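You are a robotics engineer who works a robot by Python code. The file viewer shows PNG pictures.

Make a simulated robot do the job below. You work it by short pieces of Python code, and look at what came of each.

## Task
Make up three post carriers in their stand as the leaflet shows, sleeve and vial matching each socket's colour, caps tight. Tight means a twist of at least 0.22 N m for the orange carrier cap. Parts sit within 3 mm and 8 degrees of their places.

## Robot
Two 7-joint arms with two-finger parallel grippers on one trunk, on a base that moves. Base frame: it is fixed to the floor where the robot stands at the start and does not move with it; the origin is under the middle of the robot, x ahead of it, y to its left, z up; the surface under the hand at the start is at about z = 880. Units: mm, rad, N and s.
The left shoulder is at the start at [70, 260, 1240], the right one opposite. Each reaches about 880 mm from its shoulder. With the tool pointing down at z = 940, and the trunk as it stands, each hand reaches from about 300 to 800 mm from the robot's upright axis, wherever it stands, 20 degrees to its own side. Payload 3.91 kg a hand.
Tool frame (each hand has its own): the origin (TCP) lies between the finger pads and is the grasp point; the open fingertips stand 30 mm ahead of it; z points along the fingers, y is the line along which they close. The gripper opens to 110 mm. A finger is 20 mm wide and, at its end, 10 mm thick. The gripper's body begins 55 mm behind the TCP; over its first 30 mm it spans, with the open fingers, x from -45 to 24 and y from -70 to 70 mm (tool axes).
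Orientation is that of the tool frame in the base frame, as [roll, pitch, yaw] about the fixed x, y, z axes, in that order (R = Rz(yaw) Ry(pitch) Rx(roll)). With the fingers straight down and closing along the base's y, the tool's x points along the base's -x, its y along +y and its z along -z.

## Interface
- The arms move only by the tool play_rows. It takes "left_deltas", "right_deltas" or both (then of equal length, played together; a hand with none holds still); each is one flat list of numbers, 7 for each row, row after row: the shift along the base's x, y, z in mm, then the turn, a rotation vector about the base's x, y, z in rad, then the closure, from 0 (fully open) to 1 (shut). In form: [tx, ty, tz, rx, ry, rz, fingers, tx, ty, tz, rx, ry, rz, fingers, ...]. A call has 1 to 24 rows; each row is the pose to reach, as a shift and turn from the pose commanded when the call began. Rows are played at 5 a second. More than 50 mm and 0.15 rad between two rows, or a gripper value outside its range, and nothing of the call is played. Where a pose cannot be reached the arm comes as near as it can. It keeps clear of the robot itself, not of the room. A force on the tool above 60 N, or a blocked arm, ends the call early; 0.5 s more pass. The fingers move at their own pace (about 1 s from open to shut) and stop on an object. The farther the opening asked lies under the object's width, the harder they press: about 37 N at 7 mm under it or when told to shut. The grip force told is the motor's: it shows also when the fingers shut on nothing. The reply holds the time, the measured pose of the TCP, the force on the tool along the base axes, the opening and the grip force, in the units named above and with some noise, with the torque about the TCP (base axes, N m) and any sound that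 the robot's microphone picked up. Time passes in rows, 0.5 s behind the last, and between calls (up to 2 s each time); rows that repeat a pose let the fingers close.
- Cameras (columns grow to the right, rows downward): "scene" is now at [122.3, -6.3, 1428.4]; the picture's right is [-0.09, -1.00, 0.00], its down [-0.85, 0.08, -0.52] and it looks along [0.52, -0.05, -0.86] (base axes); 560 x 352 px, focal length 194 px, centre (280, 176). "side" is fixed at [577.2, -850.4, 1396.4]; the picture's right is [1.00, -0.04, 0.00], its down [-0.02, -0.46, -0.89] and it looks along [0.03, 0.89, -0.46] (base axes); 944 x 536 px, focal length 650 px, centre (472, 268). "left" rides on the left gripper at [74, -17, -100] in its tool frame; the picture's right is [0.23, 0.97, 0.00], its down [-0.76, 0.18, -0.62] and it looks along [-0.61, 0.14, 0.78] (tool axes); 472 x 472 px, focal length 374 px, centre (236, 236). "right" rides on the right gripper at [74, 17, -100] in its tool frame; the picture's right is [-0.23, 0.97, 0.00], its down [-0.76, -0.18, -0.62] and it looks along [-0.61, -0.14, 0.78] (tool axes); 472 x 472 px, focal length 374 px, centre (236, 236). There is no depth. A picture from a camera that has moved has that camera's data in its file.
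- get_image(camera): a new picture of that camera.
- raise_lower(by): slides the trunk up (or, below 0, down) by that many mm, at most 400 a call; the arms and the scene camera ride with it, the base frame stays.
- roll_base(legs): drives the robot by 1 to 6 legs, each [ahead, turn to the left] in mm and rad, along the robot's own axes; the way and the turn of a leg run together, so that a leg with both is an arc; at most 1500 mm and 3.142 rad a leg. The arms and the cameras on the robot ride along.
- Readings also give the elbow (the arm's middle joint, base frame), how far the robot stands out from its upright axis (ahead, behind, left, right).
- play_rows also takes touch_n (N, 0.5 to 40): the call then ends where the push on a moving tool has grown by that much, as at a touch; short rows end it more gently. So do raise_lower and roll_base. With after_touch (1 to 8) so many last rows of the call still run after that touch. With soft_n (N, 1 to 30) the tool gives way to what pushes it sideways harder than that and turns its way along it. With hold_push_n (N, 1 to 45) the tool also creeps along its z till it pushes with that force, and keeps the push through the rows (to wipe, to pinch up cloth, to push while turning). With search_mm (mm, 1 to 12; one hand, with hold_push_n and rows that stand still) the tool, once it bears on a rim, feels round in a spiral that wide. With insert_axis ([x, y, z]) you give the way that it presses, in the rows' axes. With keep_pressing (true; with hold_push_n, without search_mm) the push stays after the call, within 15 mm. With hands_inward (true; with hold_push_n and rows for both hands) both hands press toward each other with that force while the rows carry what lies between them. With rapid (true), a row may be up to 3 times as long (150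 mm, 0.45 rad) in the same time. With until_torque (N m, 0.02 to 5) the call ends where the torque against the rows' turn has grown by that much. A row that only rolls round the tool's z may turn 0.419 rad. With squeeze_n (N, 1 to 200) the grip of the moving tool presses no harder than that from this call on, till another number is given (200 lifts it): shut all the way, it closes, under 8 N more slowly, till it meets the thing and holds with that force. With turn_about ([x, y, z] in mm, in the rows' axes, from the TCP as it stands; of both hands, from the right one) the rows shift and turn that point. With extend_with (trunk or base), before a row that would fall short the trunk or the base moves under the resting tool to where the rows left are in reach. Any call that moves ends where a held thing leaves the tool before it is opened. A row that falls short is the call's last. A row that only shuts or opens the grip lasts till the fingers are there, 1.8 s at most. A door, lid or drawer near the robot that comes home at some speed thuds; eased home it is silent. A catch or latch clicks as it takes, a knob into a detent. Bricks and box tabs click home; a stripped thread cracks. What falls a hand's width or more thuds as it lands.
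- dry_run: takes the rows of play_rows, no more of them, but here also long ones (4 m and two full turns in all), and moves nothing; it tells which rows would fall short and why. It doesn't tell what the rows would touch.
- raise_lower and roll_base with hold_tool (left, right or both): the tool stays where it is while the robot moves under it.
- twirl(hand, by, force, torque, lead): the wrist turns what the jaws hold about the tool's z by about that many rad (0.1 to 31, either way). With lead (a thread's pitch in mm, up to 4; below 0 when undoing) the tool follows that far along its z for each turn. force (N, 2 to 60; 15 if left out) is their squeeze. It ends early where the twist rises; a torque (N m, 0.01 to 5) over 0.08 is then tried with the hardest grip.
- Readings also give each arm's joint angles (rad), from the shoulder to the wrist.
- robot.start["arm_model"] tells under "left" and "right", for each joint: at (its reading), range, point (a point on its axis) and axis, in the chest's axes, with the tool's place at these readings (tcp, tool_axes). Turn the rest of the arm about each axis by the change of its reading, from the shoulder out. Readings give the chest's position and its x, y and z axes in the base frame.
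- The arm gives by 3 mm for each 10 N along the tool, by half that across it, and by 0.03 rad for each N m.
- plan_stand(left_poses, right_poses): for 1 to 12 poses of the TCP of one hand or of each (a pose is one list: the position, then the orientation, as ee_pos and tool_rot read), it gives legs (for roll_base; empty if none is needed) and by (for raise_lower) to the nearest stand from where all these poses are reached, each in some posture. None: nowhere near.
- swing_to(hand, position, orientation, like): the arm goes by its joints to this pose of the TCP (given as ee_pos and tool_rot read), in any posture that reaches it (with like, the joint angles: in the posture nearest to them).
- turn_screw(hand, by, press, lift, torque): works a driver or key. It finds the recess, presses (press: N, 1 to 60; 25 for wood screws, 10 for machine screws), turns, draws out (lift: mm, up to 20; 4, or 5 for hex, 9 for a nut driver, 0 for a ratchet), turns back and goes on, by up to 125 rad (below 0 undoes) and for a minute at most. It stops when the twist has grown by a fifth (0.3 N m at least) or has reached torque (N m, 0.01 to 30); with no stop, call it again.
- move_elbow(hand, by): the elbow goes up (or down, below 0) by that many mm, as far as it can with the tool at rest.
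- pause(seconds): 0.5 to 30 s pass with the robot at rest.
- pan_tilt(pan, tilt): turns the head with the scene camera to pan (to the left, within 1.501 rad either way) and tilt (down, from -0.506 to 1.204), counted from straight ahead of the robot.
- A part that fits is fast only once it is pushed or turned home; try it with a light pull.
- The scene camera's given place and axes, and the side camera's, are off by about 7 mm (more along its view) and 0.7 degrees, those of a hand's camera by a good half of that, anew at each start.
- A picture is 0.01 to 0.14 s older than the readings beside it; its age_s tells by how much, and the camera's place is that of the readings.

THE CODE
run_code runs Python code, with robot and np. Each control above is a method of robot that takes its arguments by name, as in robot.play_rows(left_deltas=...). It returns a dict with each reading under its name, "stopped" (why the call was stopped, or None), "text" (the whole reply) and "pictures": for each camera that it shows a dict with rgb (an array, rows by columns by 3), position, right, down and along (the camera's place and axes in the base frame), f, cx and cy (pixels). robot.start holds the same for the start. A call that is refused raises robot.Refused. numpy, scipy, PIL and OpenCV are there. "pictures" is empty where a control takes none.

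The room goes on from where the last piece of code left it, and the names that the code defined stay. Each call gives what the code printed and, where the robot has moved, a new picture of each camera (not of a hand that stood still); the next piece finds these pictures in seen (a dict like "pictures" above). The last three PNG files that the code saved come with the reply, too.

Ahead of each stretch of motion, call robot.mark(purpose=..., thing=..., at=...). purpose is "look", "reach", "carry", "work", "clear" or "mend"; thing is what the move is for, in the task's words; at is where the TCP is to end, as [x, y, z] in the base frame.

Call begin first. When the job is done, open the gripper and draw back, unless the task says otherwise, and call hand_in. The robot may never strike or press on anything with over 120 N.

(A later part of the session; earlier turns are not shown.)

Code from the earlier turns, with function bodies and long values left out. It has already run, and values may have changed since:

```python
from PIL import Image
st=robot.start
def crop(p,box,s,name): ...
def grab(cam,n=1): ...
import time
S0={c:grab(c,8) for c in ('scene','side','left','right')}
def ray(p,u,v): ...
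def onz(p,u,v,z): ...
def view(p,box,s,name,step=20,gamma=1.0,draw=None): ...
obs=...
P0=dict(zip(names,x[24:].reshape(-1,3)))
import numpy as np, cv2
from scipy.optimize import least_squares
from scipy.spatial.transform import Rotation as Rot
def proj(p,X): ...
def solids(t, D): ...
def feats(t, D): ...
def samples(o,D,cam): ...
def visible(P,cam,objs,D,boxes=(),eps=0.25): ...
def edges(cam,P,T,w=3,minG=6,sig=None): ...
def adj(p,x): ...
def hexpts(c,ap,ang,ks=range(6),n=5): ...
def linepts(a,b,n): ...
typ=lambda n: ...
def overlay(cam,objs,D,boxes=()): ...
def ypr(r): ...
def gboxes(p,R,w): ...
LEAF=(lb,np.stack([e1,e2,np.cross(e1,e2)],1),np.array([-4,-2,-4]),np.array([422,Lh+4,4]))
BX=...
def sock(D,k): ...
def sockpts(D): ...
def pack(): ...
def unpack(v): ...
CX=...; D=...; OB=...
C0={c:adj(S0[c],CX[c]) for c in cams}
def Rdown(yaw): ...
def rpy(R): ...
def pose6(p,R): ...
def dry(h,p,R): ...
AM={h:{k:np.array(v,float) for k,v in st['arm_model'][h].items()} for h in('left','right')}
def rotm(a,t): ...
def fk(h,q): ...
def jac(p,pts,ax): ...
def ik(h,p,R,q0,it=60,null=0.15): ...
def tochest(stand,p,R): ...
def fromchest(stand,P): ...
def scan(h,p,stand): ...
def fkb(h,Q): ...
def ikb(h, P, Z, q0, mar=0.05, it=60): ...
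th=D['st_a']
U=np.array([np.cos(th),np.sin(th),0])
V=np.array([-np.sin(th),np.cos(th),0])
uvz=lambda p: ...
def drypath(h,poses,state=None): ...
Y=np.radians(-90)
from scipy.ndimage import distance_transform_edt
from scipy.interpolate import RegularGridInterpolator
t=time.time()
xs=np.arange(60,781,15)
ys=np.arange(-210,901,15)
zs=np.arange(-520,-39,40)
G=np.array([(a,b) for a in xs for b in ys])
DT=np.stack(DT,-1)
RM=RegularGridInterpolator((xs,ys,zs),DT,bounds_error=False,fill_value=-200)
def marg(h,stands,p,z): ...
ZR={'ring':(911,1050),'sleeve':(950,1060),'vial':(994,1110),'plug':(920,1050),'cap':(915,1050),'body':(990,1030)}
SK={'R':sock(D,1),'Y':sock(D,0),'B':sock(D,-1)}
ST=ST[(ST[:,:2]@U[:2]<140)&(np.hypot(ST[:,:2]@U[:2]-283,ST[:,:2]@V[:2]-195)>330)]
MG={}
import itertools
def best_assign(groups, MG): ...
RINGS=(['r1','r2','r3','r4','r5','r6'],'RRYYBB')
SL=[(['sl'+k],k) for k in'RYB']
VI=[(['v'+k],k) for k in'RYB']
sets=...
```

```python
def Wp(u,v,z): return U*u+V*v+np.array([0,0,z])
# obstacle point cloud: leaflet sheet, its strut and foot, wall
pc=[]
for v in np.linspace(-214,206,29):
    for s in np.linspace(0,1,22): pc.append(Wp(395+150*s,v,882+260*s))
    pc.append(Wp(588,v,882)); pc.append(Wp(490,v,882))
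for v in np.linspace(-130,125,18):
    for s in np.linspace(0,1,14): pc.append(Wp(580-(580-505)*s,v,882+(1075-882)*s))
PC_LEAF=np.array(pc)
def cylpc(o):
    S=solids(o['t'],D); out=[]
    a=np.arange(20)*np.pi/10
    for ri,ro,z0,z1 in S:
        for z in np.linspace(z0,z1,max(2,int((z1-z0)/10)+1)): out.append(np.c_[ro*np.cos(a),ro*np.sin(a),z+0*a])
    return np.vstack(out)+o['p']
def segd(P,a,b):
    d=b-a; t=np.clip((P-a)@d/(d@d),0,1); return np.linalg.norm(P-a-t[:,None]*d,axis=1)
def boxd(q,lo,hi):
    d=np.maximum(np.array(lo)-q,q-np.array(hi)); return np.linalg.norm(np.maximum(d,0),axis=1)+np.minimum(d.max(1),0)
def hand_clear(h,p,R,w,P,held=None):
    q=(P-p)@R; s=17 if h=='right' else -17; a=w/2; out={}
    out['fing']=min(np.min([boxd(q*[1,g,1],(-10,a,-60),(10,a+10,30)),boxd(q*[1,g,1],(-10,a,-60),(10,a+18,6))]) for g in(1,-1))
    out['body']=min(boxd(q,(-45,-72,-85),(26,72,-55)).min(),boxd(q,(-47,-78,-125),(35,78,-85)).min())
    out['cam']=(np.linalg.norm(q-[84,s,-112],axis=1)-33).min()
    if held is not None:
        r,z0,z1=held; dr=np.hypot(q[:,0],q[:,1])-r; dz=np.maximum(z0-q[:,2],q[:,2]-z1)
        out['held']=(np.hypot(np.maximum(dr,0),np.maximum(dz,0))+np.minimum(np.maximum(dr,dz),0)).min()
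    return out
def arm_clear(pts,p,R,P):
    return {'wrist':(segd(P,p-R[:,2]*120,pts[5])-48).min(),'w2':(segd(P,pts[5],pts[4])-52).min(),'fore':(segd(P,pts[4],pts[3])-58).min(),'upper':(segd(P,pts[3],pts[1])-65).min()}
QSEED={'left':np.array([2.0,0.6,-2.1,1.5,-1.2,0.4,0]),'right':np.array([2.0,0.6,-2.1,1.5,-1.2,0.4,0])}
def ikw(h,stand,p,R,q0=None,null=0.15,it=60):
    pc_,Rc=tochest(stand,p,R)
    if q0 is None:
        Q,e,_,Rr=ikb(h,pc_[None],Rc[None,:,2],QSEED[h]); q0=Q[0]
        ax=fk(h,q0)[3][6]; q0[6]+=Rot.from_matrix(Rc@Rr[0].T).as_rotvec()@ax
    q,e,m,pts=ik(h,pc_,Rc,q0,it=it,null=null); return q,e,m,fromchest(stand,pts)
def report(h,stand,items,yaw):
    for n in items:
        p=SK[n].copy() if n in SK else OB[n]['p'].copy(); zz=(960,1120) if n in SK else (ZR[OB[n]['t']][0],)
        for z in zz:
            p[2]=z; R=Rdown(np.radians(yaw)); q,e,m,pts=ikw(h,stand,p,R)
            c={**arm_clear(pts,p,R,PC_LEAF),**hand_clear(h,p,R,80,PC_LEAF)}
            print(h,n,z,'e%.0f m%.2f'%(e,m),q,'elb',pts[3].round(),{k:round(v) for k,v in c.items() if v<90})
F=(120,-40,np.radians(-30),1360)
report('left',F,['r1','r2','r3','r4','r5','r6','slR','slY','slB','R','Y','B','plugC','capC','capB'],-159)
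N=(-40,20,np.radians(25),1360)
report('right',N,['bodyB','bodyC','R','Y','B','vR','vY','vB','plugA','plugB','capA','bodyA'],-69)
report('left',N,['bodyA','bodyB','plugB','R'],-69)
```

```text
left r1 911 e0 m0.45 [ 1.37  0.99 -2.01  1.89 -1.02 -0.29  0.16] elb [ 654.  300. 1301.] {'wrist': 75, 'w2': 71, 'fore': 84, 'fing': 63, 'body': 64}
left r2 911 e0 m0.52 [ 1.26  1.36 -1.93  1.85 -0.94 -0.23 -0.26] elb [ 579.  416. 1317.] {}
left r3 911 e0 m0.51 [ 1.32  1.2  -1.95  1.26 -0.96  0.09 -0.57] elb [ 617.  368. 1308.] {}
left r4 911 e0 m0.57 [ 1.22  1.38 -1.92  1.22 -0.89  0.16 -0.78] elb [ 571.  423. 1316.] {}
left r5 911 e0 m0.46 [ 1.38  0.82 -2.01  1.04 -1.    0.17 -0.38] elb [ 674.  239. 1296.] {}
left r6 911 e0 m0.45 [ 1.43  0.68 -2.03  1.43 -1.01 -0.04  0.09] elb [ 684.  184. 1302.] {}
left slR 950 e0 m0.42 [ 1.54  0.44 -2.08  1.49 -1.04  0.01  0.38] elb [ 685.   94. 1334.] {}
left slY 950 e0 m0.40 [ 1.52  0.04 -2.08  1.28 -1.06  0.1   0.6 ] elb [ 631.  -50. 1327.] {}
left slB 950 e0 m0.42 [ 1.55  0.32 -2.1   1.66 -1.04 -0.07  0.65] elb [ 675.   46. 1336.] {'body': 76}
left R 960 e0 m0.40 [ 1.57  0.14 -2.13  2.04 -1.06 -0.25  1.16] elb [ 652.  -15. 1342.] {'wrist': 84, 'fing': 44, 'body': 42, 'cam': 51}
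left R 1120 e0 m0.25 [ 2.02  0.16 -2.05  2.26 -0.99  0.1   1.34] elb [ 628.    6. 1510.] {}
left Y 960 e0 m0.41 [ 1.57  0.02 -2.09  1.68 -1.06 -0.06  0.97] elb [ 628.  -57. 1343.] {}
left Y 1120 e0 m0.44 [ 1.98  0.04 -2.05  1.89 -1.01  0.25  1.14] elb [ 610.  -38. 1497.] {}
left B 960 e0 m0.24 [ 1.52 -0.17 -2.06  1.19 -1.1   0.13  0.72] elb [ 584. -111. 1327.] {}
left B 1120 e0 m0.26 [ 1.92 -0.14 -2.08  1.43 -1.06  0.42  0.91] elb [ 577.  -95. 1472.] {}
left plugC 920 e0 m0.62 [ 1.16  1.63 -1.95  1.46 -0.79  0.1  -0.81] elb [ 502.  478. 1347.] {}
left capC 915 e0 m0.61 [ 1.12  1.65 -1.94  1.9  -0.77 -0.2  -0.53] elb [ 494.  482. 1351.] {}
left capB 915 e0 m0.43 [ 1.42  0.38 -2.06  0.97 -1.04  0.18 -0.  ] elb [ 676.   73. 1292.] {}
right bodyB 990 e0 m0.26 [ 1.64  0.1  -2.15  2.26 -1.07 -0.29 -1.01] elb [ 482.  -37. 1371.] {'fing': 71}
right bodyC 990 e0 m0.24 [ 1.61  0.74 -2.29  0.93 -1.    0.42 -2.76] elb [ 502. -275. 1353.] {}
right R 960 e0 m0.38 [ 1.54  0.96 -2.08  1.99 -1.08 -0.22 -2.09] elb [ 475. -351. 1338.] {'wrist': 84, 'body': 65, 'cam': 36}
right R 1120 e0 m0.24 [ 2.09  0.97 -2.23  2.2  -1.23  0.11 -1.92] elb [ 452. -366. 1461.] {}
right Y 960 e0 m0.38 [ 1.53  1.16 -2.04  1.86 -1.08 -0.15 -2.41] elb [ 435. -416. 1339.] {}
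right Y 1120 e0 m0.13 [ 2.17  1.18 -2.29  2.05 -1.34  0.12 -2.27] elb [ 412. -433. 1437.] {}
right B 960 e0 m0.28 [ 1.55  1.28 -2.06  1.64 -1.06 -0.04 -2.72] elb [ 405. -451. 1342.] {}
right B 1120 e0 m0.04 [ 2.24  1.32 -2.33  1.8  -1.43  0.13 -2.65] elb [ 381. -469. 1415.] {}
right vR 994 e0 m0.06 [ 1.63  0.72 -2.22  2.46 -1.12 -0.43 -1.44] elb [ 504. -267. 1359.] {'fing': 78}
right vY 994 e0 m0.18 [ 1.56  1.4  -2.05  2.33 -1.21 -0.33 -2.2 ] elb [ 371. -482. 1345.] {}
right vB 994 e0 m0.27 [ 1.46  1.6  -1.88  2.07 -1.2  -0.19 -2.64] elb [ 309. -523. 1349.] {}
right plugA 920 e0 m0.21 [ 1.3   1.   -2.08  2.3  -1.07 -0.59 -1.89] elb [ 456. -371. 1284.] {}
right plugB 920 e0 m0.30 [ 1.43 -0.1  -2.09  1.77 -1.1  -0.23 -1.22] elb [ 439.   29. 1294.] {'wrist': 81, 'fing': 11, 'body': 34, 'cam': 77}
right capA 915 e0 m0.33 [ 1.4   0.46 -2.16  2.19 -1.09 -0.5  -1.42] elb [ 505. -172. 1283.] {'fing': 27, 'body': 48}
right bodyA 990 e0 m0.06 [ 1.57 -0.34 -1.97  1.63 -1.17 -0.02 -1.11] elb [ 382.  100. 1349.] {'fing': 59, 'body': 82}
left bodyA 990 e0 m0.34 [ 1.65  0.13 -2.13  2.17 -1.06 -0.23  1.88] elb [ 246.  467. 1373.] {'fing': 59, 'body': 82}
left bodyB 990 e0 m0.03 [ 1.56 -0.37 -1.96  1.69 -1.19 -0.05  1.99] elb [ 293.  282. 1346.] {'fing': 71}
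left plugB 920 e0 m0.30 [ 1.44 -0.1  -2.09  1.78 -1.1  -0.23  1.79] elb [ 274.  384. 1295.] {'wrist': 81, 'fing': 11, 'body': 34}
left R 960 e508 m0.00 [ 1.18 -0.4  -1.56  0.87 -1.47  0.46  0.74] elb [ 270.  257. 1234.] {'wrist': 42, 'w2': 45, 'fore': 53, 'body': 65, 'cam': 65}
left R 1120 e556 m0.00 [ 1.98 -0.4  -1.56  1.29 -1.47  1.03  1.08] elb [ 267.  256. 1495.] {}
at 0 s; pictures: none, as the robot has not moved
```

```python
def arc(s,d,a):
    ch=d*np.sinc(a/2/np.pi); return np.array([s[0]+ch*np.cos(s[2]+a/2),s[1]+ch*np.sin(s[2]+a/2),s[2]+a,s[3]])
def mm(h,S,items):
    return np.array([marg(h,S,SK[n],(960,1120)) if n in SK else marg(h,S,OB[n]['p'],{'ring':(911,980),'sleeve':(950,1040),'vial':(994,1090),'plug':(920,990),'cap':(915,990),'body':(990,1040)}[OB[n]['t']]) for n in items])
for H in(1320,1340,1360,1380):
    Ns=np.array([arc((0,0,0,H),d,np.radians(a)) for d in range(-140,21,10) for a in range(20,41,2)])
    it=['bodyA','bodyB','bodyC','R','Y','B','plugB','capA']; m=mm('right',Ns,it); i=m.min(0).argmax(); print(H,'N',Ns[i,:2],np.degrees(Ns[i,2]),dict(zip(it,m[:,i].round())).__repr__().replace('np.float64',''))
    N_=Ns[i]
    Fs=np.array([arc(N_,d,np.radians(a)-N_[2]) for d in range(60,241,10) for a in range(-44,-19,2)])
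    il=['r3','r4','r5','r6','slR','slY','slB','R','Y','B','plugC','capC','capB']; ml=mm('left',Fs,il)
    ir=['vR','vY','vB','plugA','R','Y','B']; mr=mm('right',Fs,ir)
    for nm,s in(('L only',ml.min(0)),('L+R',np.minimum(ml.min(0),mr.min(0)))):
        j=s.argmax(); print('  F',nm,Fs[j,:2],np.degrees(Fs[j,2]).round(),dict(zip(il,ml[:,j].round())).__repr__().replace('np.float64',''),dict(zip(ir,mr[:,j].round())).__repr__().replace('np.float64',''))
    print('  N vials',mm('right',N_[None],['vR','vY','vB','plugA']).ravel())
```

```text
1320 N [-67.62 -15.61] 26.0 {'bodyA': (27.0), 'bodyB': (74.0), 'bodyC': (27.0), 'R': (99.0), 'Y': (89.0), 'B': (39.0), 'plugB': (125.0), 'capA': (57.0)}
  F L only [114.12 -25.14] -32.0 {'r3': (131.0), 'r4': (125.0), 'r5': (83.0), 'r6': (146.0), 'slR': (147.0), 'slY': (102.0), 'slB': (173.0), 'R': (68.0), 'Y': (153.0), 'B': (68.0), 'plugC': (174.0), 'capC': (112.0), 'capB': (72.0)} {'vR': (-8.0), 'vY': (87.0), 'vB': (133.0), 'plugA': (41.0), 'R': (43.0), 'Y': (83.0), 'B': (89.0)}
  F L+R [ 76.39 -20.64] -30.0 {'r3': (87.0), 'r4': (88.0), 'r5': (41.0), 'r6': (100.0), 'slR': (104.0), 'slY': (65.0), 'slB': (143.0), 'R': (101.0), 'Y': (134.0), 'B': (41.0), 'plugC': (139.0), 'capC': (133.0), 'capB': (27.0)} {'vR': (29.0), 'vY': (115.0), 'vB': (162.0), 'plugA': (73.0), 'R': (41.0), 'Y': (66.0), 'B': (67.0)}
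  N vials [ -2.72   8.33 -36.71   7.78]
1340 N [-67.25 -16.77] 28.0 {'bodyA': (40.0), 'bodyB': (72.0), 'bodyC': (31.0), 'R': (93.0), 'Y': (78.0), 'B': (31.0), 'plugB': (134.0), 'capA': (65.0)}
  F L only [103.86 -25.73] -34.0 {'r3': (121.0), 'r4': (119.0), 'r5': (77.0), 'r6': (142.0), 'slR': (146.0), 'slY': (101.0), 'slB': (180.0), 'R': (66.0), 'Y': (159.0), 'B': (74.0), 'plugC': (163.0), 'capC': (133.0), 'capB': (65.0)} {'vR': (-2.0), 'vY': (109.0), 'vB': (157.0), 'plugA': (62.0), 'R': (23.0), 'Y': (57.0), 'B': (59.0)}
  F L+R [ 85.99 -19.44] -30.0 {'r3': (93.0), 'r4': (97.0), 'r5': (44.0), 'r6': (106.0), 'slR': (109.0), 'slY': (66.0), 'slB': (144.0), 'R': (100.0), 'Y': (129.0), 'B': (37.0), 'plugC': (151.0), 'capC': (139.0), 'capB': (27.0)} {'vR': (22.0), 'vY': (110.0), 'vB': (156.0), 'plugA': (86.0), 'R': (47.0), 'Y': (72.0), 'B': (71.0)}
  N vials [ -8.39   4.44 -42.47  13.57]
1360 N [-57.64 -14.37] 28.0 {'bodyA': (38.0), 'bodyB': (73.0), 'bodyC': (38.0), 'R': (86.0), 'Y': (82.0), 'B': (36.0), 'plugB': (133.0), 'capA': (70.0)}
  F L only [113.47 -23.34] -34.0 {'r3': (126.0), 'r4': (124.0), 'r5': (82.0), 'r6': (144.0), 'slR': (147.0), 'slY': (100.0), 'slB': (179.0), 'R': (67.0), 'Y': (160.0), 'B': (69.0), 'plugC': (165.0), 'capC': (138.0), 'capB': (67.0)} {'vR': (-9.0), 'vY': (106.0), 'vB': (151.0), 'plugA': (72.0), 'R': (30.0), 'Y': (63.0), 'B': (64.0)}
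  F L+R [ 75.97 -19.04] -32.0 {'r3': (84.0), 'r4': (86.0), 'r5': (36.0), 'r6': (98.0), 'slR': (104.0), 'slY': (65.0), 'slB': (140.0), 'R': (99.0), 'Y': (136.0), 'B': (43.0), 'plugC': (138.0), 'capC': (165.0), 'capB': (22.0)} {'vR': (23.0), 'vY': (135.0), 'vB': (172.0), 'plugA': (92.0), 'R': (28.0), 'Y': (47.0), 'B': (42.0)}
  N vials [-10.49   1.06 -19.81  17.59]
1380 N [-57.64 -14.37] 28.0 {'bodyA': (38.0), 'bodyB': (83.0), 'bodyC': (36.0), 'R': (90.0), 'Y': (94.0), 'B': (51.0), 'plugB': (130.0), 'capA': (86.0)}
  F L only [122.98 -23.84] -34.0 {'r3': (130.0), 'r4': (123.0), 'r5': (84.0), 'r6': (147.0), 'slR': (148.0), 'slY': (102.0), 'slB': (181.0), 'R': (65.0), 'Y': (158.0), 'B': (65.0), 'plugC': (162.0), 'capC': (148.0), 'capB': (68.0)} {'vR': (-17.0), 'vY': (102.0), 'vB': (148.0), 'plugA': (68.0), 'R': (35.0), 'Y': (70.0), 'B': (68.0)}
  F L+R [ 85.51 -19.37] -32.0 {'r3': (88.0), 'r4': (89.0), 'r5': (39.0), 'r6': (103.0), 'slR': (105.0), 'slY': (65.0), 'slB': (141.0), 'R': (97.0), 'Y': (134.0), 'B': (40.0), 'plugC': (137.0), 'capC': (175.0), 'capB': (22.0)} {'vR': (19.0), 'vY': (132.0), 'vB': (174.0), 'plugA': (95.0), 'R': (32.0), 'Y': (52.0), 'B': (46.0)}
  N vials [-2.99  8.66 16.23 35.64]
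at 0 s; pictures: none, as the robot has not moved
```

```python
LOG=[]; CUR=dict(st)
def upd(r,show=True):
    global CUR
    CUR={**CUR,**{k:v for k,v in r.items() if k!='pictures'}}; LOG.append(r)
    if show: print(r['text'])
    return r
def stand_now():
    c=np.array(CUR['chest position']); ax=np.array(CUR['chest axes']); return (c[0],c[1],np.arctan2(ax[0][1],ax[0][0]),c[2])
def pose(h): return np.array(CUR[h+'_ee_pos'],float),ypr(CUR[h+'_tool_rot'])
def yaw_of(R): return np.degrees(np.arctan2(-R[1,0],-R[0,0]))
robot.mark(purpose='reach',thing='carrier body',at=[305,65,990])
upd(robot.raise_lower(by=120),False); print(CUR['stopped'],CUR['chest position'],CUR['left_ee_pos'],CUR['right_ee_pos'])
upd(robot.roll_base(legs=[[-60,float(np.radians(28))]]))
```

```text
None [0.6, -0.3, 1359.3] [580.9, 275.9, 1260.2] [350.0, -163.1, 1303.1]
clock: 4.6
left_ee_pos: [328.8, 501.5, 1260.4]
left_tool_rot: [-3.141, 0.0, -2.656]
left_contact_force: [0.6, 0.0, -0.9]
left_wrist_torque: [0.0, 0.01, -0.01]
left_width: 110.3
left_gripper_force: 0.1
left_joint angles: [2.105, 0.473, -2.007, 1.44, -1.464, 0.489, 2.461]
left_elbow: [87.1, 522.8, 1528.1]
right_ee_pos: [330.0, 6.9, 1304.2]
right_tool_rot: [3.139, 0.002, -2.653]
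right_contact_force: [-0.2, -0.1, 0.1]
right_wrist_torque: [0.02, 0.0, -0.01]
right_width: 110.2
right_gripper_force: 0.1
right_joint angles: [2.302, 0.494, -1.628, 2.37, -1.274, 0.649, -2.754]
right_elbow: [427.2, -222.7, 1593.6]
trunk travel left (down, up): [-870.0, 70.0]
robot x, y, heading: [-61.3, -16.4, 0.491]
stands out: [636.0, 284.0, 488.0, 477.0]
chest position: [-57.3, -13.4, 1360.2]
chest axes: [[0.8835, 0.4685, -0.0005], [-0.4685, 0.8835, 0.0006], [0.0007, -0.0003, 1.0]]
head pan, tilt: [-0.087, 1.026]
at 5 s; pictures: scene, right, left, side
```

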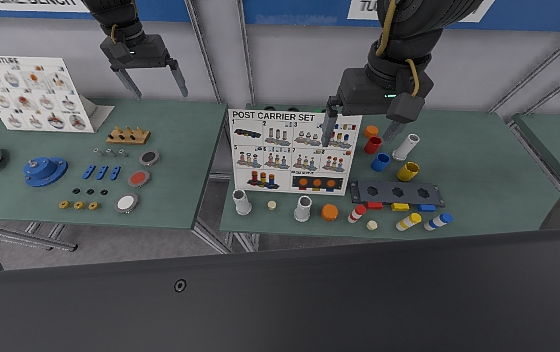

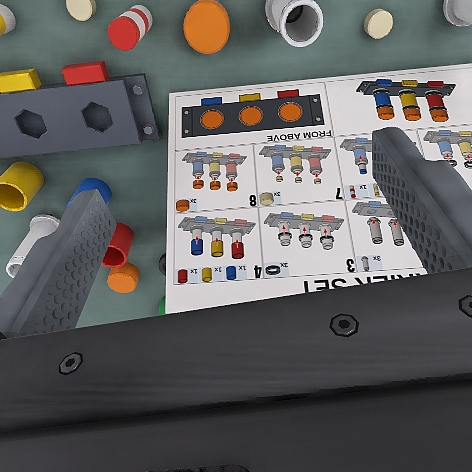

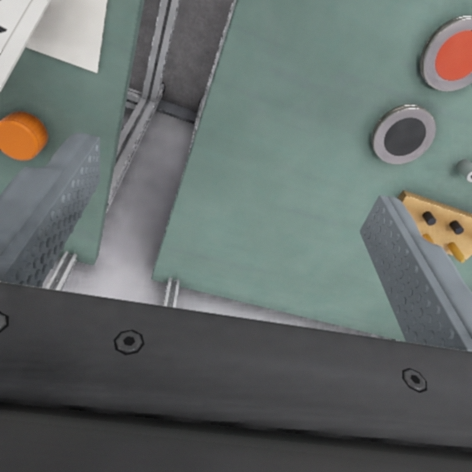

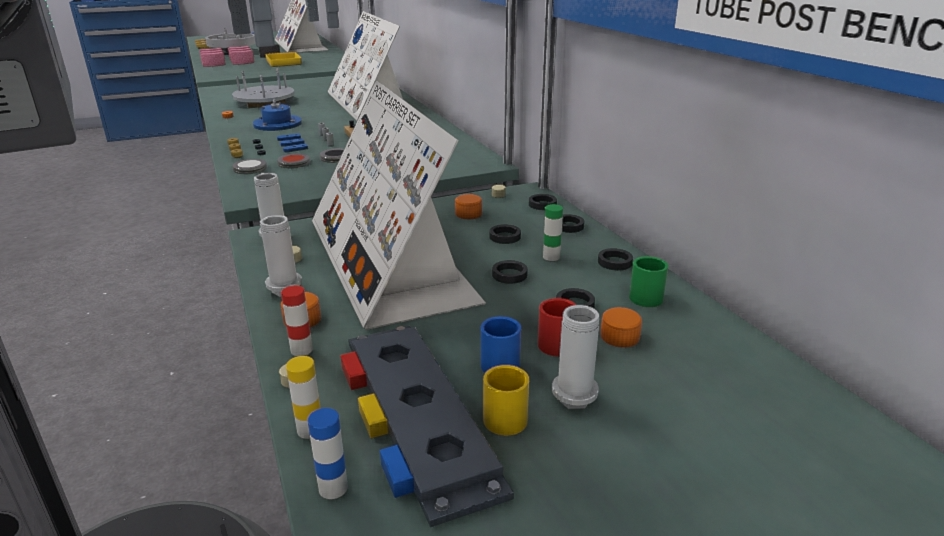

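```python
KF=[]
def snap(h,n=4,store=True,tag=''):
    p=grab(h,n); p['h']=h; p['tcp'],p['Rt']=pose(h); p['w']=CUR[h+'_width']; p['tag']=tag
    p['objs']={k:dict(v,p=v['p'].copy()) for k,v in OB.items()}
    if store: KF.append(p)
    R=p['Rt']; print(h,'cam in tool',R.T@(p['position']-p['tcp']),1000*R.T@p['along'],1000*R.T@p['right'])
    return p
for h in('left','right'):
    p=dict(S0[h]); p['h']=h; p['tcp']=np.array(st[h+'_ee_pos']); p['Rt']=ypr(st[h+'_tool_rot']); p['w']=110.2; p['tag']='start'; p['objs']={k:dict(v,p=v['p'].copy()) for k,v in OB.items()}; KF.append(p)
    R=p['Rt']; print(h,'cam in tool',R.T@(p['position']-p['tcp']),1000*R.T@p['along'],1000*R.T@p['right'])
k1=snap('right',6); k2=snap('left',6)
src=proj(k1,np.array([P0['lTL'],P0['lTR'],P0['lBR'],P0['lBL']])).astype(np.float32)
dst=np.float32([[0,0],[1400,0],[1400,1000],[0,1000]])
H=cv2.getPerspectiveTransform(src-0.5,dst)
Image.fromarray(cv2.warpPerspective(k1['rgb'],H,(1450,1030),flags=cv2.INTER_CUBIC)).save('a.png')
view(k1,(0,0,472,320),3.4,'b.png',gamma=0.8,draw=[(sockpts(D)[0],(255,0,255))]+overlay(k1,list(OB.values()),D))
s=stand_now()
for h in AM:
    pp,RR,_,_=fk(h,CUR[h+'_joint angles']); print(fromchest(s,pp),CUR[h+'_ee_pos'])
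```

```text
left cam in tool [  73.31  -14.9  -101.38] [-606.3   138.38  783.09] [226.03 974.13   2.95]
right cam in tool [  74.69   15.71 -101.6 ] [-604.67 -142.01  783.69] [-228.28  973.57    0.24]
right cam in tool [ 72.91  17.6  -99.3 ] [-606.12 -141.82  782.65] [-228.6   973.51   -0.62]
left cam in tool [ 72.4  -15.33 -99.89] [-605.45  143.07  782.92] [228.15 973.64  -1.58]
[ 327.33  502.45 1261.71] [328.8, 501.5, 1260.4]
[ 329.06    6.3  1304.88] [330.0, 6.9, 1304.2]
at 5 s; pictures: a.png, b.png
```

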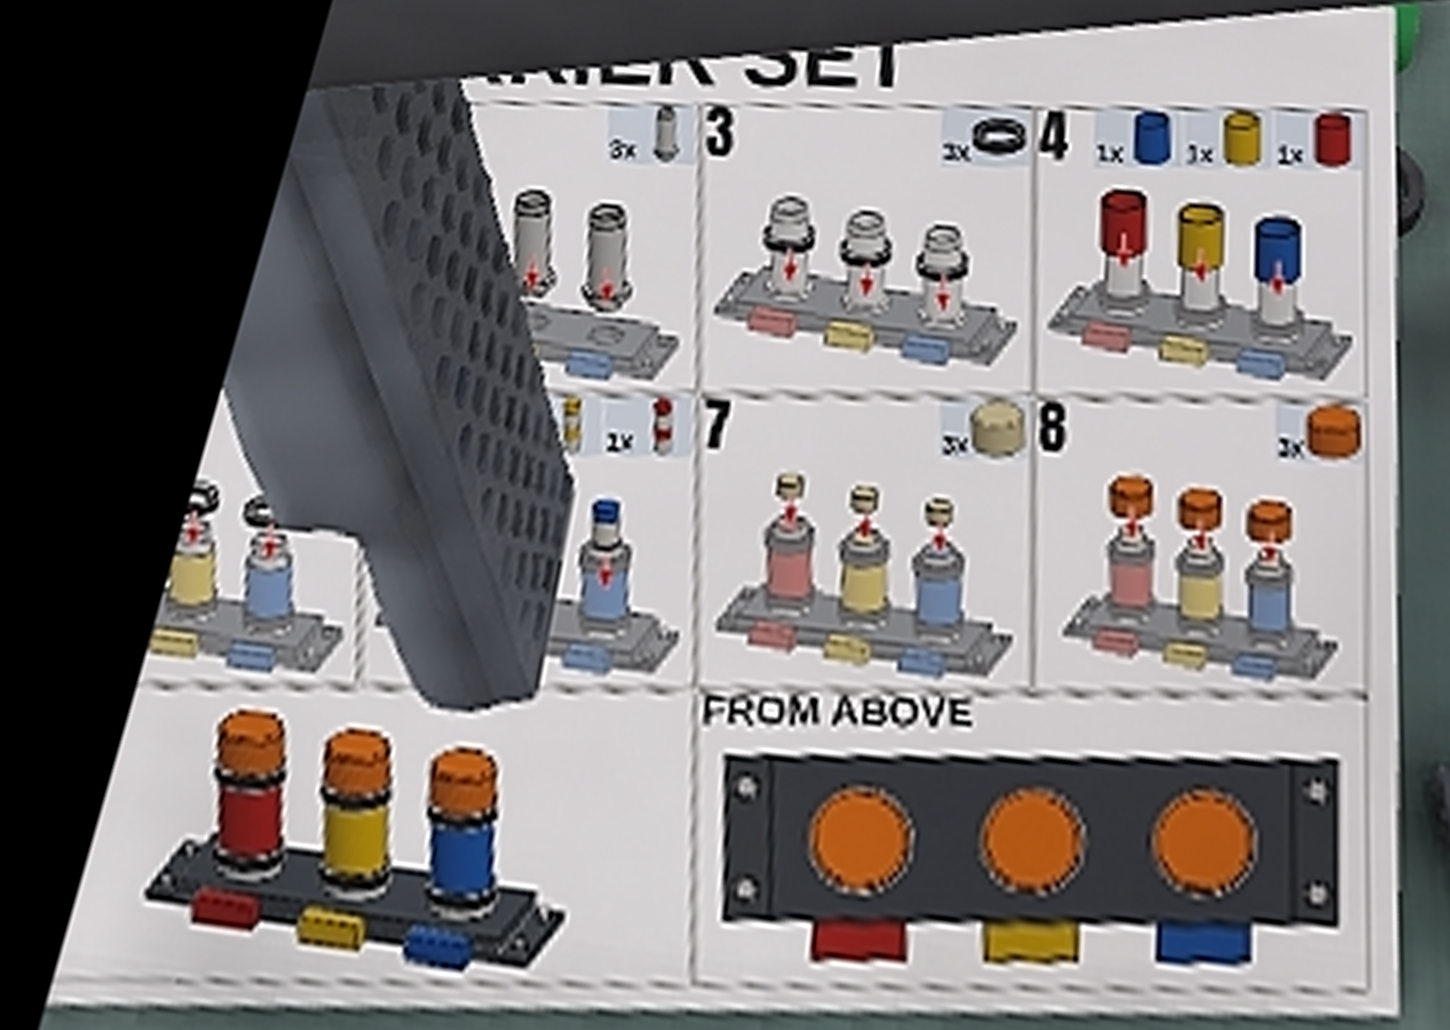

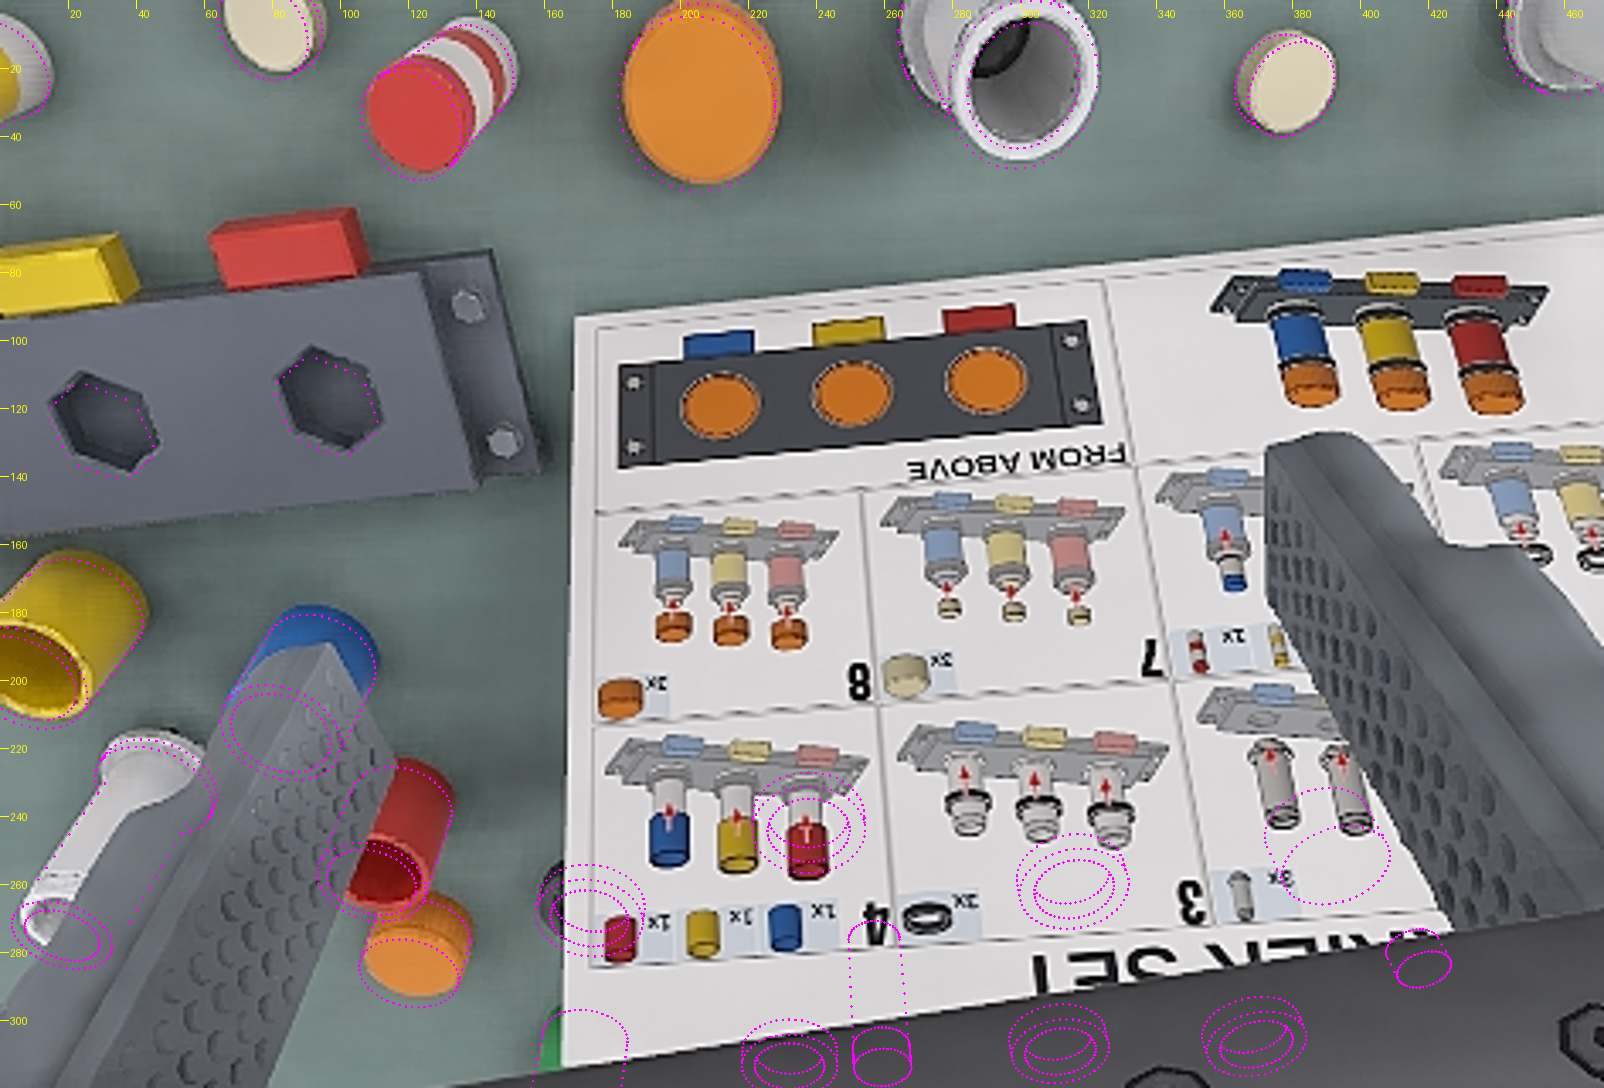

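```python
def orth(M): u,_,vt=np.linalg.svd(M); return u@vt
def nom(h):
    s=1 if h=='right' else -1
    al=np.array([-0.6056,-0.1413*s,0.7831]); ri=np.array([-0.2278*s,0.9737,0]); return np.array([73.6,16.5*s,-100.3]),orth(np.stack([ri,np.cross(al,ri),al],1))
HE={'left':np.zeros(6),'right':np.zeros(6)}
def toolprior(k):
    c,M=nom(k['h']); R2=orth(np.stack([k['right'],k['down'],k['along']],1))@M.T
    R=orth(k['Rt']+R2); return (k['tcp']+np.array(k['position'])-R@c)/2,R
def handcam(k,he=None,d=None):
    he=HE[k['h']] if he is None else he; d=k.get('d',np.zeros(6)) if d is None else d
    if 'pr' not in k: k['pr']=toolprior(k)
    p,R=k['pr']; p=p+d[:3]; R=Rot.from_rotvec(d[3:]).as_matrix()@R
    c,M=nom(k['h']); M=R@Rot.from_rotvec(he[3:]).as_matrix()@M
    q={a:k[a] for a in('f','cx','cy','rgb','rgbf') if a in k}; q['position']=p+R@(c+he[:3]); q['right'],q['down'],q['along']=M.T; q['p']=p; q['R']=R
    return q
def fingerpts(p,R,w):
    r=[]
    for s in(1,-1):
        y=s*w/2; r+=[linepts((-10,y,0),(-10,y,30),8),linepts((-10,y,30),(10,y,30),6),linepts((10,y,-10),(10,y,30),8)]
    return np.vstack([a for a,b in r])@R.T+p,np.vstack([b for a,b in r])@R.T
SIDE0=S0['side']; SIDE0['objs']=KF[0]['objs']; SIDE0['h']='side'
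def BA(kfs,ws=(4,2.5,1.5),freeD=None,verbose=True):
    global D
    frames=[SIDE0]+kfs
    on=sorted({n for k in frames for n in k['objs']}); ALL={n:k['objs'][n] for k in frames for n in k['objs']}
    for n in on:
        if n in POS: ALL[n]=dict(ALL[n],p=POS[n].copy())
    dk=freeD or [k for k in D if k!='s_a']
    nk=len(kfs); o1=18+6*nk; o2=o1+len(dk)
    def unpack(v):
        d=dict(D); d.update(zip(dk,v[o1:o2])); xy=v[o2:].reshape(-1,2)
        ob={n:dict(t=ALL[n]['t'],p=np.r_[xy[i],d['zt']+ALL[n].get('dz',0)]) for i,n in enumerate(on)}
        he={'left':v[6:12],'right':v[12:18]}
        C=[adj(SIDE0,v[:6])]+[handcam(k,he[k['h']],v[18+6*i:24+6*i]) for i,k in enumerate(kfs)]
        return C,d,ob
    v=np.r_[CX['side'],HE['left'],HE['right'],np.concatenate([k.get('d',np.zeros(6)) for k in kfs]),[D[k] for k in dk],np.concatenate([ALL[n]['p'][:2] for n in on])]
    def pts(n,cam,k,d,ob): return sockpts(d) if n=='sock' else fingerpts(cam['p'],cam['R'],k['w']) if n=='fing' else samples(ob[n],d,cam)
    for w in ws:
        v0=v.copy(); C,d,ob=unpack(v); M=[]
        for i,(k,cam) in enumerate(zip(frames,C)):
            bx=[LEAF]+(gboxes(cam['p'],cam['R'],k['w']) if i else BX)
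            obl=[ob[n] for n in k['objs']]
            for n in list(k['objs'])+['sock']+(['fing'] if i and k['w']>60 else []):
                P,T=pts(n,cam,k,d,ob)
                if ((P-cam['position'])@cam['along']).min()<20: continue
                q,nn,ok,wt=edges(cam,P,T,(w*2 if n=='fing' else w) if i else 1.5)
                if ok.sum()<6: continue
                if n!='fing': ok&=visible(P,cam,obl,d,bx)
                if i: ok&=q[:,1]<(285+(q[:,0]*0.13) if k['h']=='left' else 333-q[:,0]*0.145)
                if ok.sum()>5: M.append((i,n,ok,q[ok],nn[ok],wt[ok]))
        def res(v):
            C,d,ob=unpack(v); r=[]
            for i,n,ok,q,nn,wt in M:
                r.append(((proj(C[i],pts(n,C[i],frames[i],d,ob)[0][ok])-q)*nn).sum(1)*wt/(1.2 if n=='fing' else 0.8))
            r=np.concatenate(r); r=np.sign(r)*np.sqrt(2*0.5*(np.sqrt(1+r*r/0.5)-1))
            pr=[v[:3]/5,v[3:6]/0.008,v[6:9]/2.5,v[9:12]/0.005,v[12:15]/2.5,v[15:18]/0.005,(v[18:o1].reshape(-1,6)/[.5,.5,.5,.0015,.0015,.0015]).ravel(),[(d['zt']-880)/3],(v-v0)[o1:]/20]
            return np.concatenate([r]+pr)
        nr=[len(m[3]) for m in M]; from scipy.sparse import lil_matrix
        sol=least_squares(res,v,x_scale='jac',max_nfev=5); v=sol.x
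    CX['side']=v[:6]; HE['left']=v[6:12]; HE['right']=v[12:18]
    for i,k in enumerate(kfs): k['d']=v[18+6*i:24+6*i]
    C,D,ob=unpack(v)
    for n in on:
        POS[n]=ob[n]['p']
        if n in OB: OB[n]['p']=ob[n]['p']
    C0['side']=C[0]
    for i,k in zip((1,0,-1),'RYB'): SK[k]=sock(D,i)
    if verbose:
        print('rms',np.sqrt(np.mean(sol.fun**2)),'side',v[:3],np.degrees(v[3:6]))
        for h in HE: print(h,HE[h][:3],np.degrees(HE[h][3:]))
        for k in kfs: print(k['h'],k['tag'],k['d'][:3],np.degrees(k['d'][3:]))
        print({k:round(float(x),2) for k,x in D.items()},np.degrees(D['st_a']))
        print({n:tuple(np.round(OB[n]['p'][:2],1).tolist()) for n in OB})
POS={}
HE['left'][:3]=[-1,0,0]; HE['right'][:3]=[0,1,0]
t=time.time(); BA(KF,ws=(5,3,1.5)); print(time.time()-t)
def showk(k,name,box=(0,0,472,345),s=3.3,extra=[],gamma=0.8):
    c=handcam(k); obl=[dict(o,p=POS.get(n,o['p'])) for n,o in k['objs'].items()]
    view(c,box,s,name,gamma=gamma,draw=[(sockpts(D)[0],(255,0,255)),(fingerpts(c['p'],c['R'],k['w'])[0],(255,255,0))]+overlay(c,obl,D,[LEAF]+gboxes(c['p'],c['R'],k['w']))+extra)
showk(KF[0],'a.png'); showk(KF[2],'b.png')
```

```text
rms 0.4510086447188123 side [-2.37 -6.75 -2.84] [ 0.07  0.38 -0.09]
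left [ 1.33 -1.86  6.15] [-0.35 -0.74  0.04]
right [ 1.48  2.36 -1.81] [ 0.01 -0.41  0.3 ]
left start [-0.14 -0.6   0.31] [ 0.   -0.07 -0.07]
right start [-0.03  0.41 -0.31] [ 0.04 -0.02  0.04]
right  [ 0.29 -0.1   0.17] [-0.12 -0.08  0.02]
left  [-0.1   0.35 -0.05] [0.07 0.03 0.06]
{'ring_ri': 21.91, 'ring_ro': 29.3, 'ring_h': 12.58, 'sl_ri': 21.65, 'sl_ro': 26.16, 'sl_h': 60.28, 'cap_r': 27.22, 'cap_h': 31.01, 'plug_r': 14.81, 'plug_h': 17.16, 'v_r': 14.78, 'v_rc': 14.97, 'v_h': 94.26, 'v_ch': 14.5, 'b_rf': 28.11, 'b_z1': 13.4, 'b_z2': 19.82, 'b_ri': 15.66, 'b_ro': 20.65, 'b_h': 122.83, 'zt': 876.88, 'st_h': 20.39, 's_ap': 18.78, 'st_x': 529.7, 'st_y': -235.59, 'st_a': 0.36, 'st_d': 95.47, 's_a': 0.52} 20.659244070970743
{'bodyA': (244.2, 268.6), 'bodyB': (304.6, 67.6), 'bodyC': (721.8, -225.8), 'capA': (349.2, -21.6), 'capB': (811.5, -90.4), 'capC': (612.0, 372.1), 'plugA': (366.0, -171.4), 'plugB': (294.9, 180.6), 'plugC': (680.6, 472.9), 'r1': (671.4, 102.0), 'r2': (675.6, 252.2), 'r3': (803.1, 295.2), 'r4': (767.8, 408.4), 'r5': (858.3, 138.6), 'r6': (763.3, -0.1), 'slB': (636.0, -151.6), 'slG': (877.8, 13.9), 'slR': (718.0, -108.1), 'slY': (633.7, -259.8), 'vB': (445.9, -358.1), 'vG': (751.5, 164.5), 'vR': (364.3, -103.7), 'vY': (405.7, -267.5)}
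76.81162548065186
at 5 s; pictures: a.png, b.png
```

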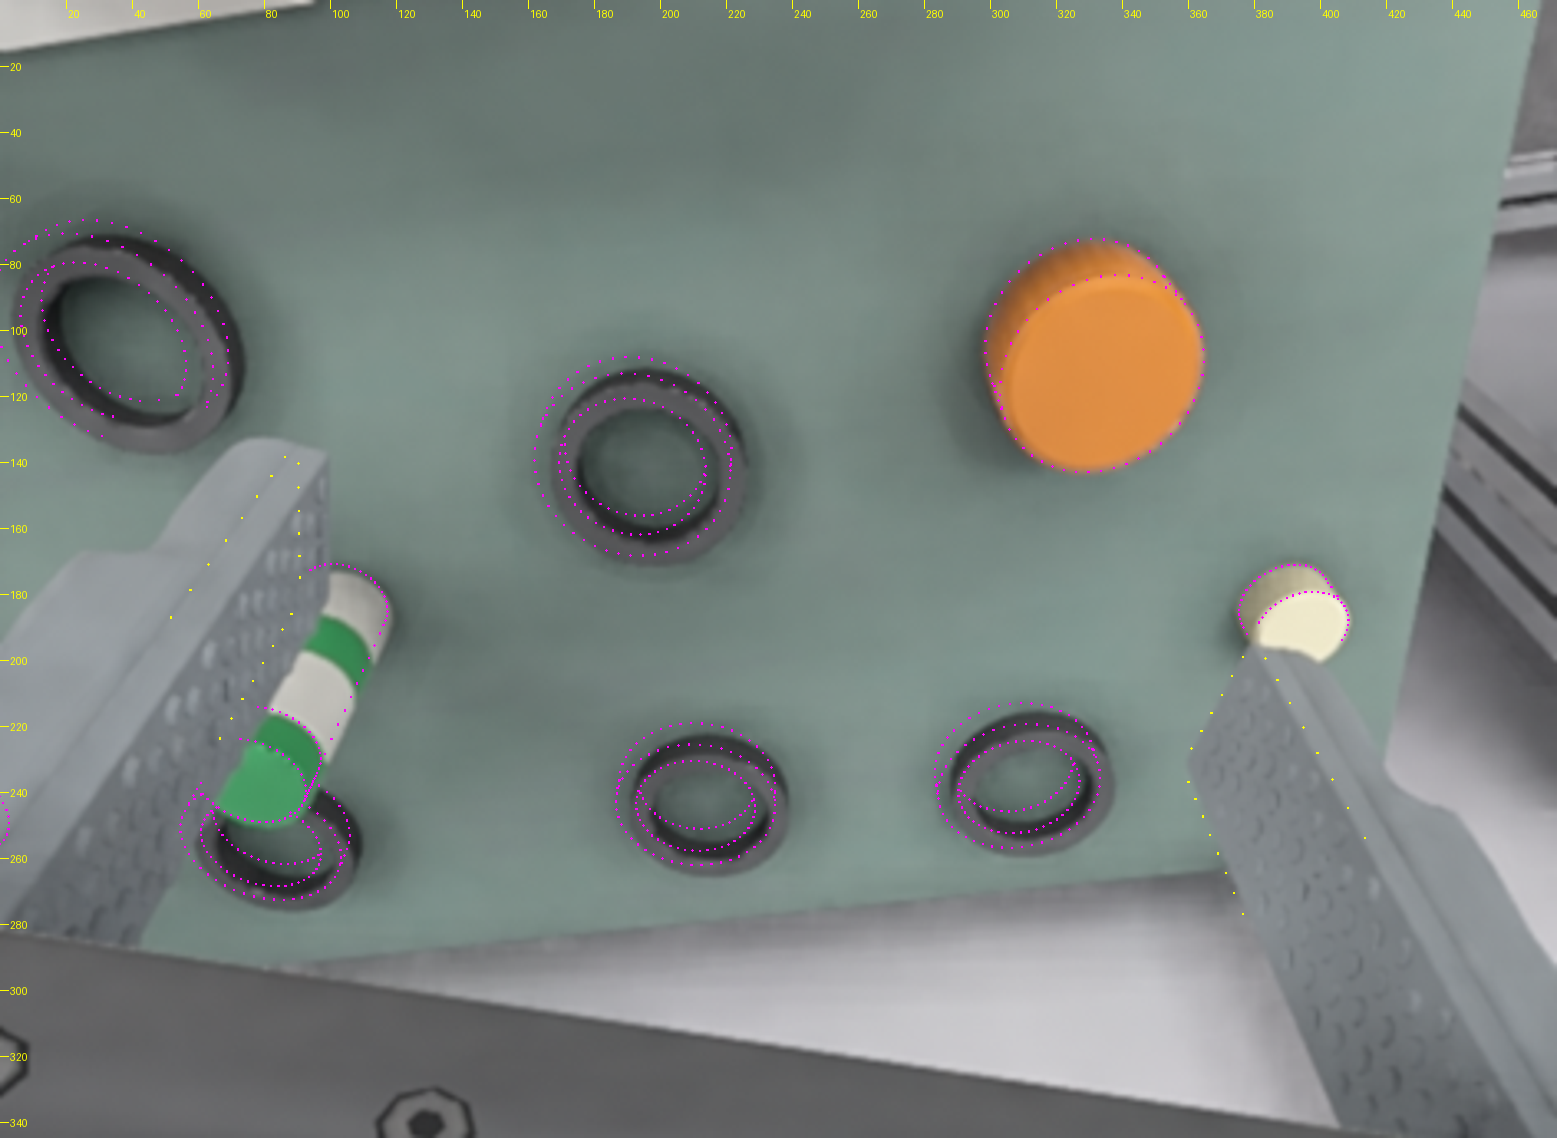

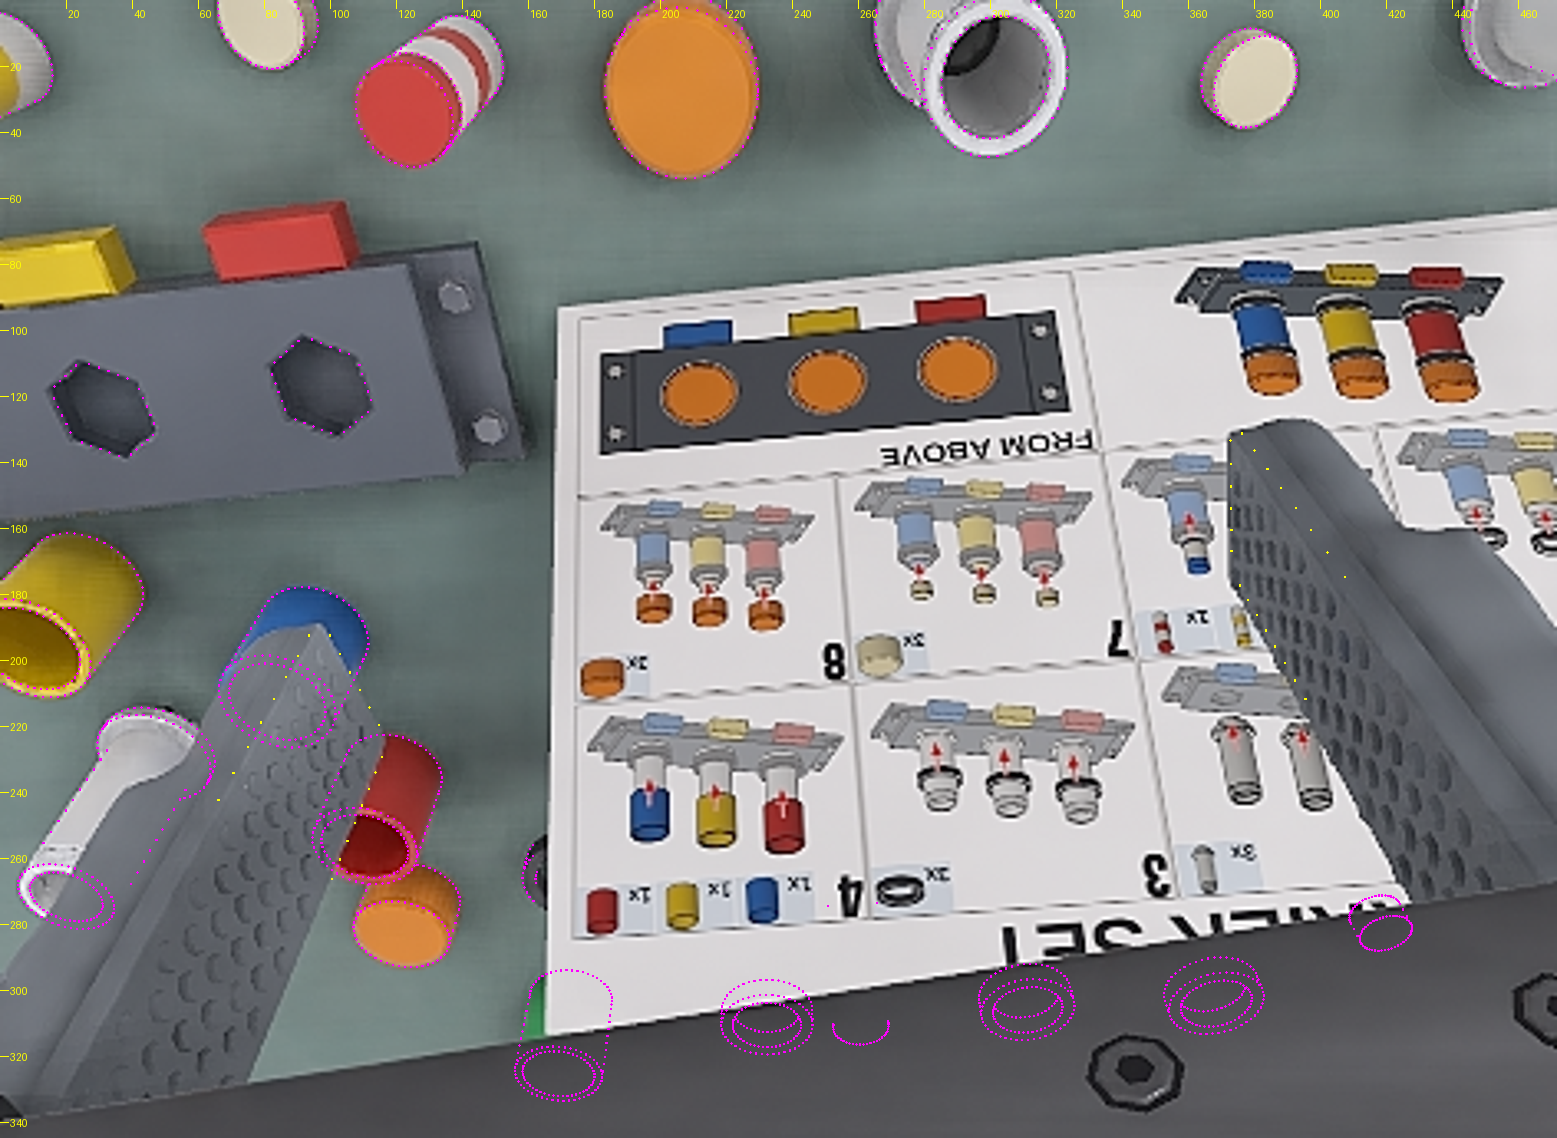

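```python
fc=np.array([[10,-55,30],[-10,-55,30],[10,55,30],[-10,55,30]],float); fuv=np.array([[99.4,137.4],[99.7,183.8],[380.9,195.6],[360,231]])
k=KF[0]; k['d']=np.zeros(6); KF[3]['d']=np.zeros(6)
ns=list(obs['left']); hz={'capC':31,'plugC':17.3,'vG':94}
def r_(v):
    c=handcam(k,v[:6]); X=np.c_[v[6:].reshape(-1,2),[D['zt']+hz.get(n,12) for n in ns]]
    return np.r_[(proj(c,c['p']+fc@c['R'].T)-fuv).ravel()/1.5,(proj(c,X)-[obs['left'][n] for n in ns]).ravel()/0.7,(proj(C0['side'],X)-[obs['side'][n] for n in ns]).ravel()/0.7,v[:3]/2.5,v[3:6]/0.005]
s=least_squares(r_,np.r_[np.zeros(6),np.concatenate([OB[n]['p'][:2] for n in ns])],loss='soft_l1'); print(s.x[:3],np.degrees(s.x[3:6]),s.fun[:8])
HE['left']=s.x[:6].copy()
for i,n in enumerate(ns): POS[n][:2]=s.x[6:].reshape(-1,2)[i]; OB[n]['p']=POS[n]
D['ring_ri']=21.5; D['ring_h']=12
BA(KF[:3],ws=(2,1.5))
showk(KF[0],'a.png')
```

```text
[ 3.13 -2.7   3.07] [-0.07 -0.63  0.6 ] [-0.07 -0.37 -0.02 -0.1   0.15 -1.51  0.05  0.36]
rms 0.383900038904257 side [-0.73 -1.47 -2.84] [0.07 0.38 0.24]
left [ 1.83 -3.19  1.16] [-0.05  0.25  0.23]
right [ 2.5   2.36 -2.08] [ 0.07 -0.39 -0.07]
left start [ 0.07 -0.01 -0.15] [ 0.01  0.02 -0.02]
right start [0.15 0.41 0.02] [ 0.07 -0.04  0.01]
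right  [-0.22 -0.38  0.16] [-0.07 -0.03 -0.  ]
{'ring_ri': 21.52, 'ring_ro': 29.5, 'ring_h': 12.03, 'sl_ri': 21.52, 'sl_ro': 26.0, 'sl_h': 60.04, 'cap_r': 27.1, 'cap_h': 31.07, 'plug_r': 14.71, 'plug_h': 17.55, 'v_r': 14.65, 'v_rc': 14.88, 'v_h': 93.95, 'v_ch': 14.35, 'b_rf': 27.98, 'b_z1': 13.43, 'b_z2': 19.82, 'b_ri': 15.56, 'b_ro': 20.55, 'b_h': 122.26, 'zt': 879.54, 'st_h': 20.42, 's_ap': 18.68, 'st_x': 527.96, 'st_y': -233.82, 'st_a': 0.37, 'st_d': 94.99, 's_a': 0.52} 20.992465094756728
{'bodyA': (240.9, 266.3), 'bodyB': (302.3, 66.6), 'bodyC': (719.0, -223.0), 'capA': (347.2, -22.0), 'capB': (807.4, -87.7), 'capC': (605.7, 369.3), 'plugA': (364.8, -170.9), 'plugB': (291.9, 178.9), 'plugC': (673.4, 468.7), 'r1': (667.0, 103.7), 'r2': (670.8, 254.4), 'r3': (798.0, 297.8), 'r4': (761.8, 410.9), 'r5': (852.7, 141.2), 'r6': (759.1, 2.3), 'slB': (633.2, -149.7), 'slG': (872.8, 16.4), 'slR': (714.5, -105.8), 'slY': (631.5, -257.3), 'vB': (445.4, -356.2), 'vG': (745.9, 163.8), 'vR': (362.7, -103.5), 'vY': (404.8, -266.3)}
at 5 s; pictures: a.png
```

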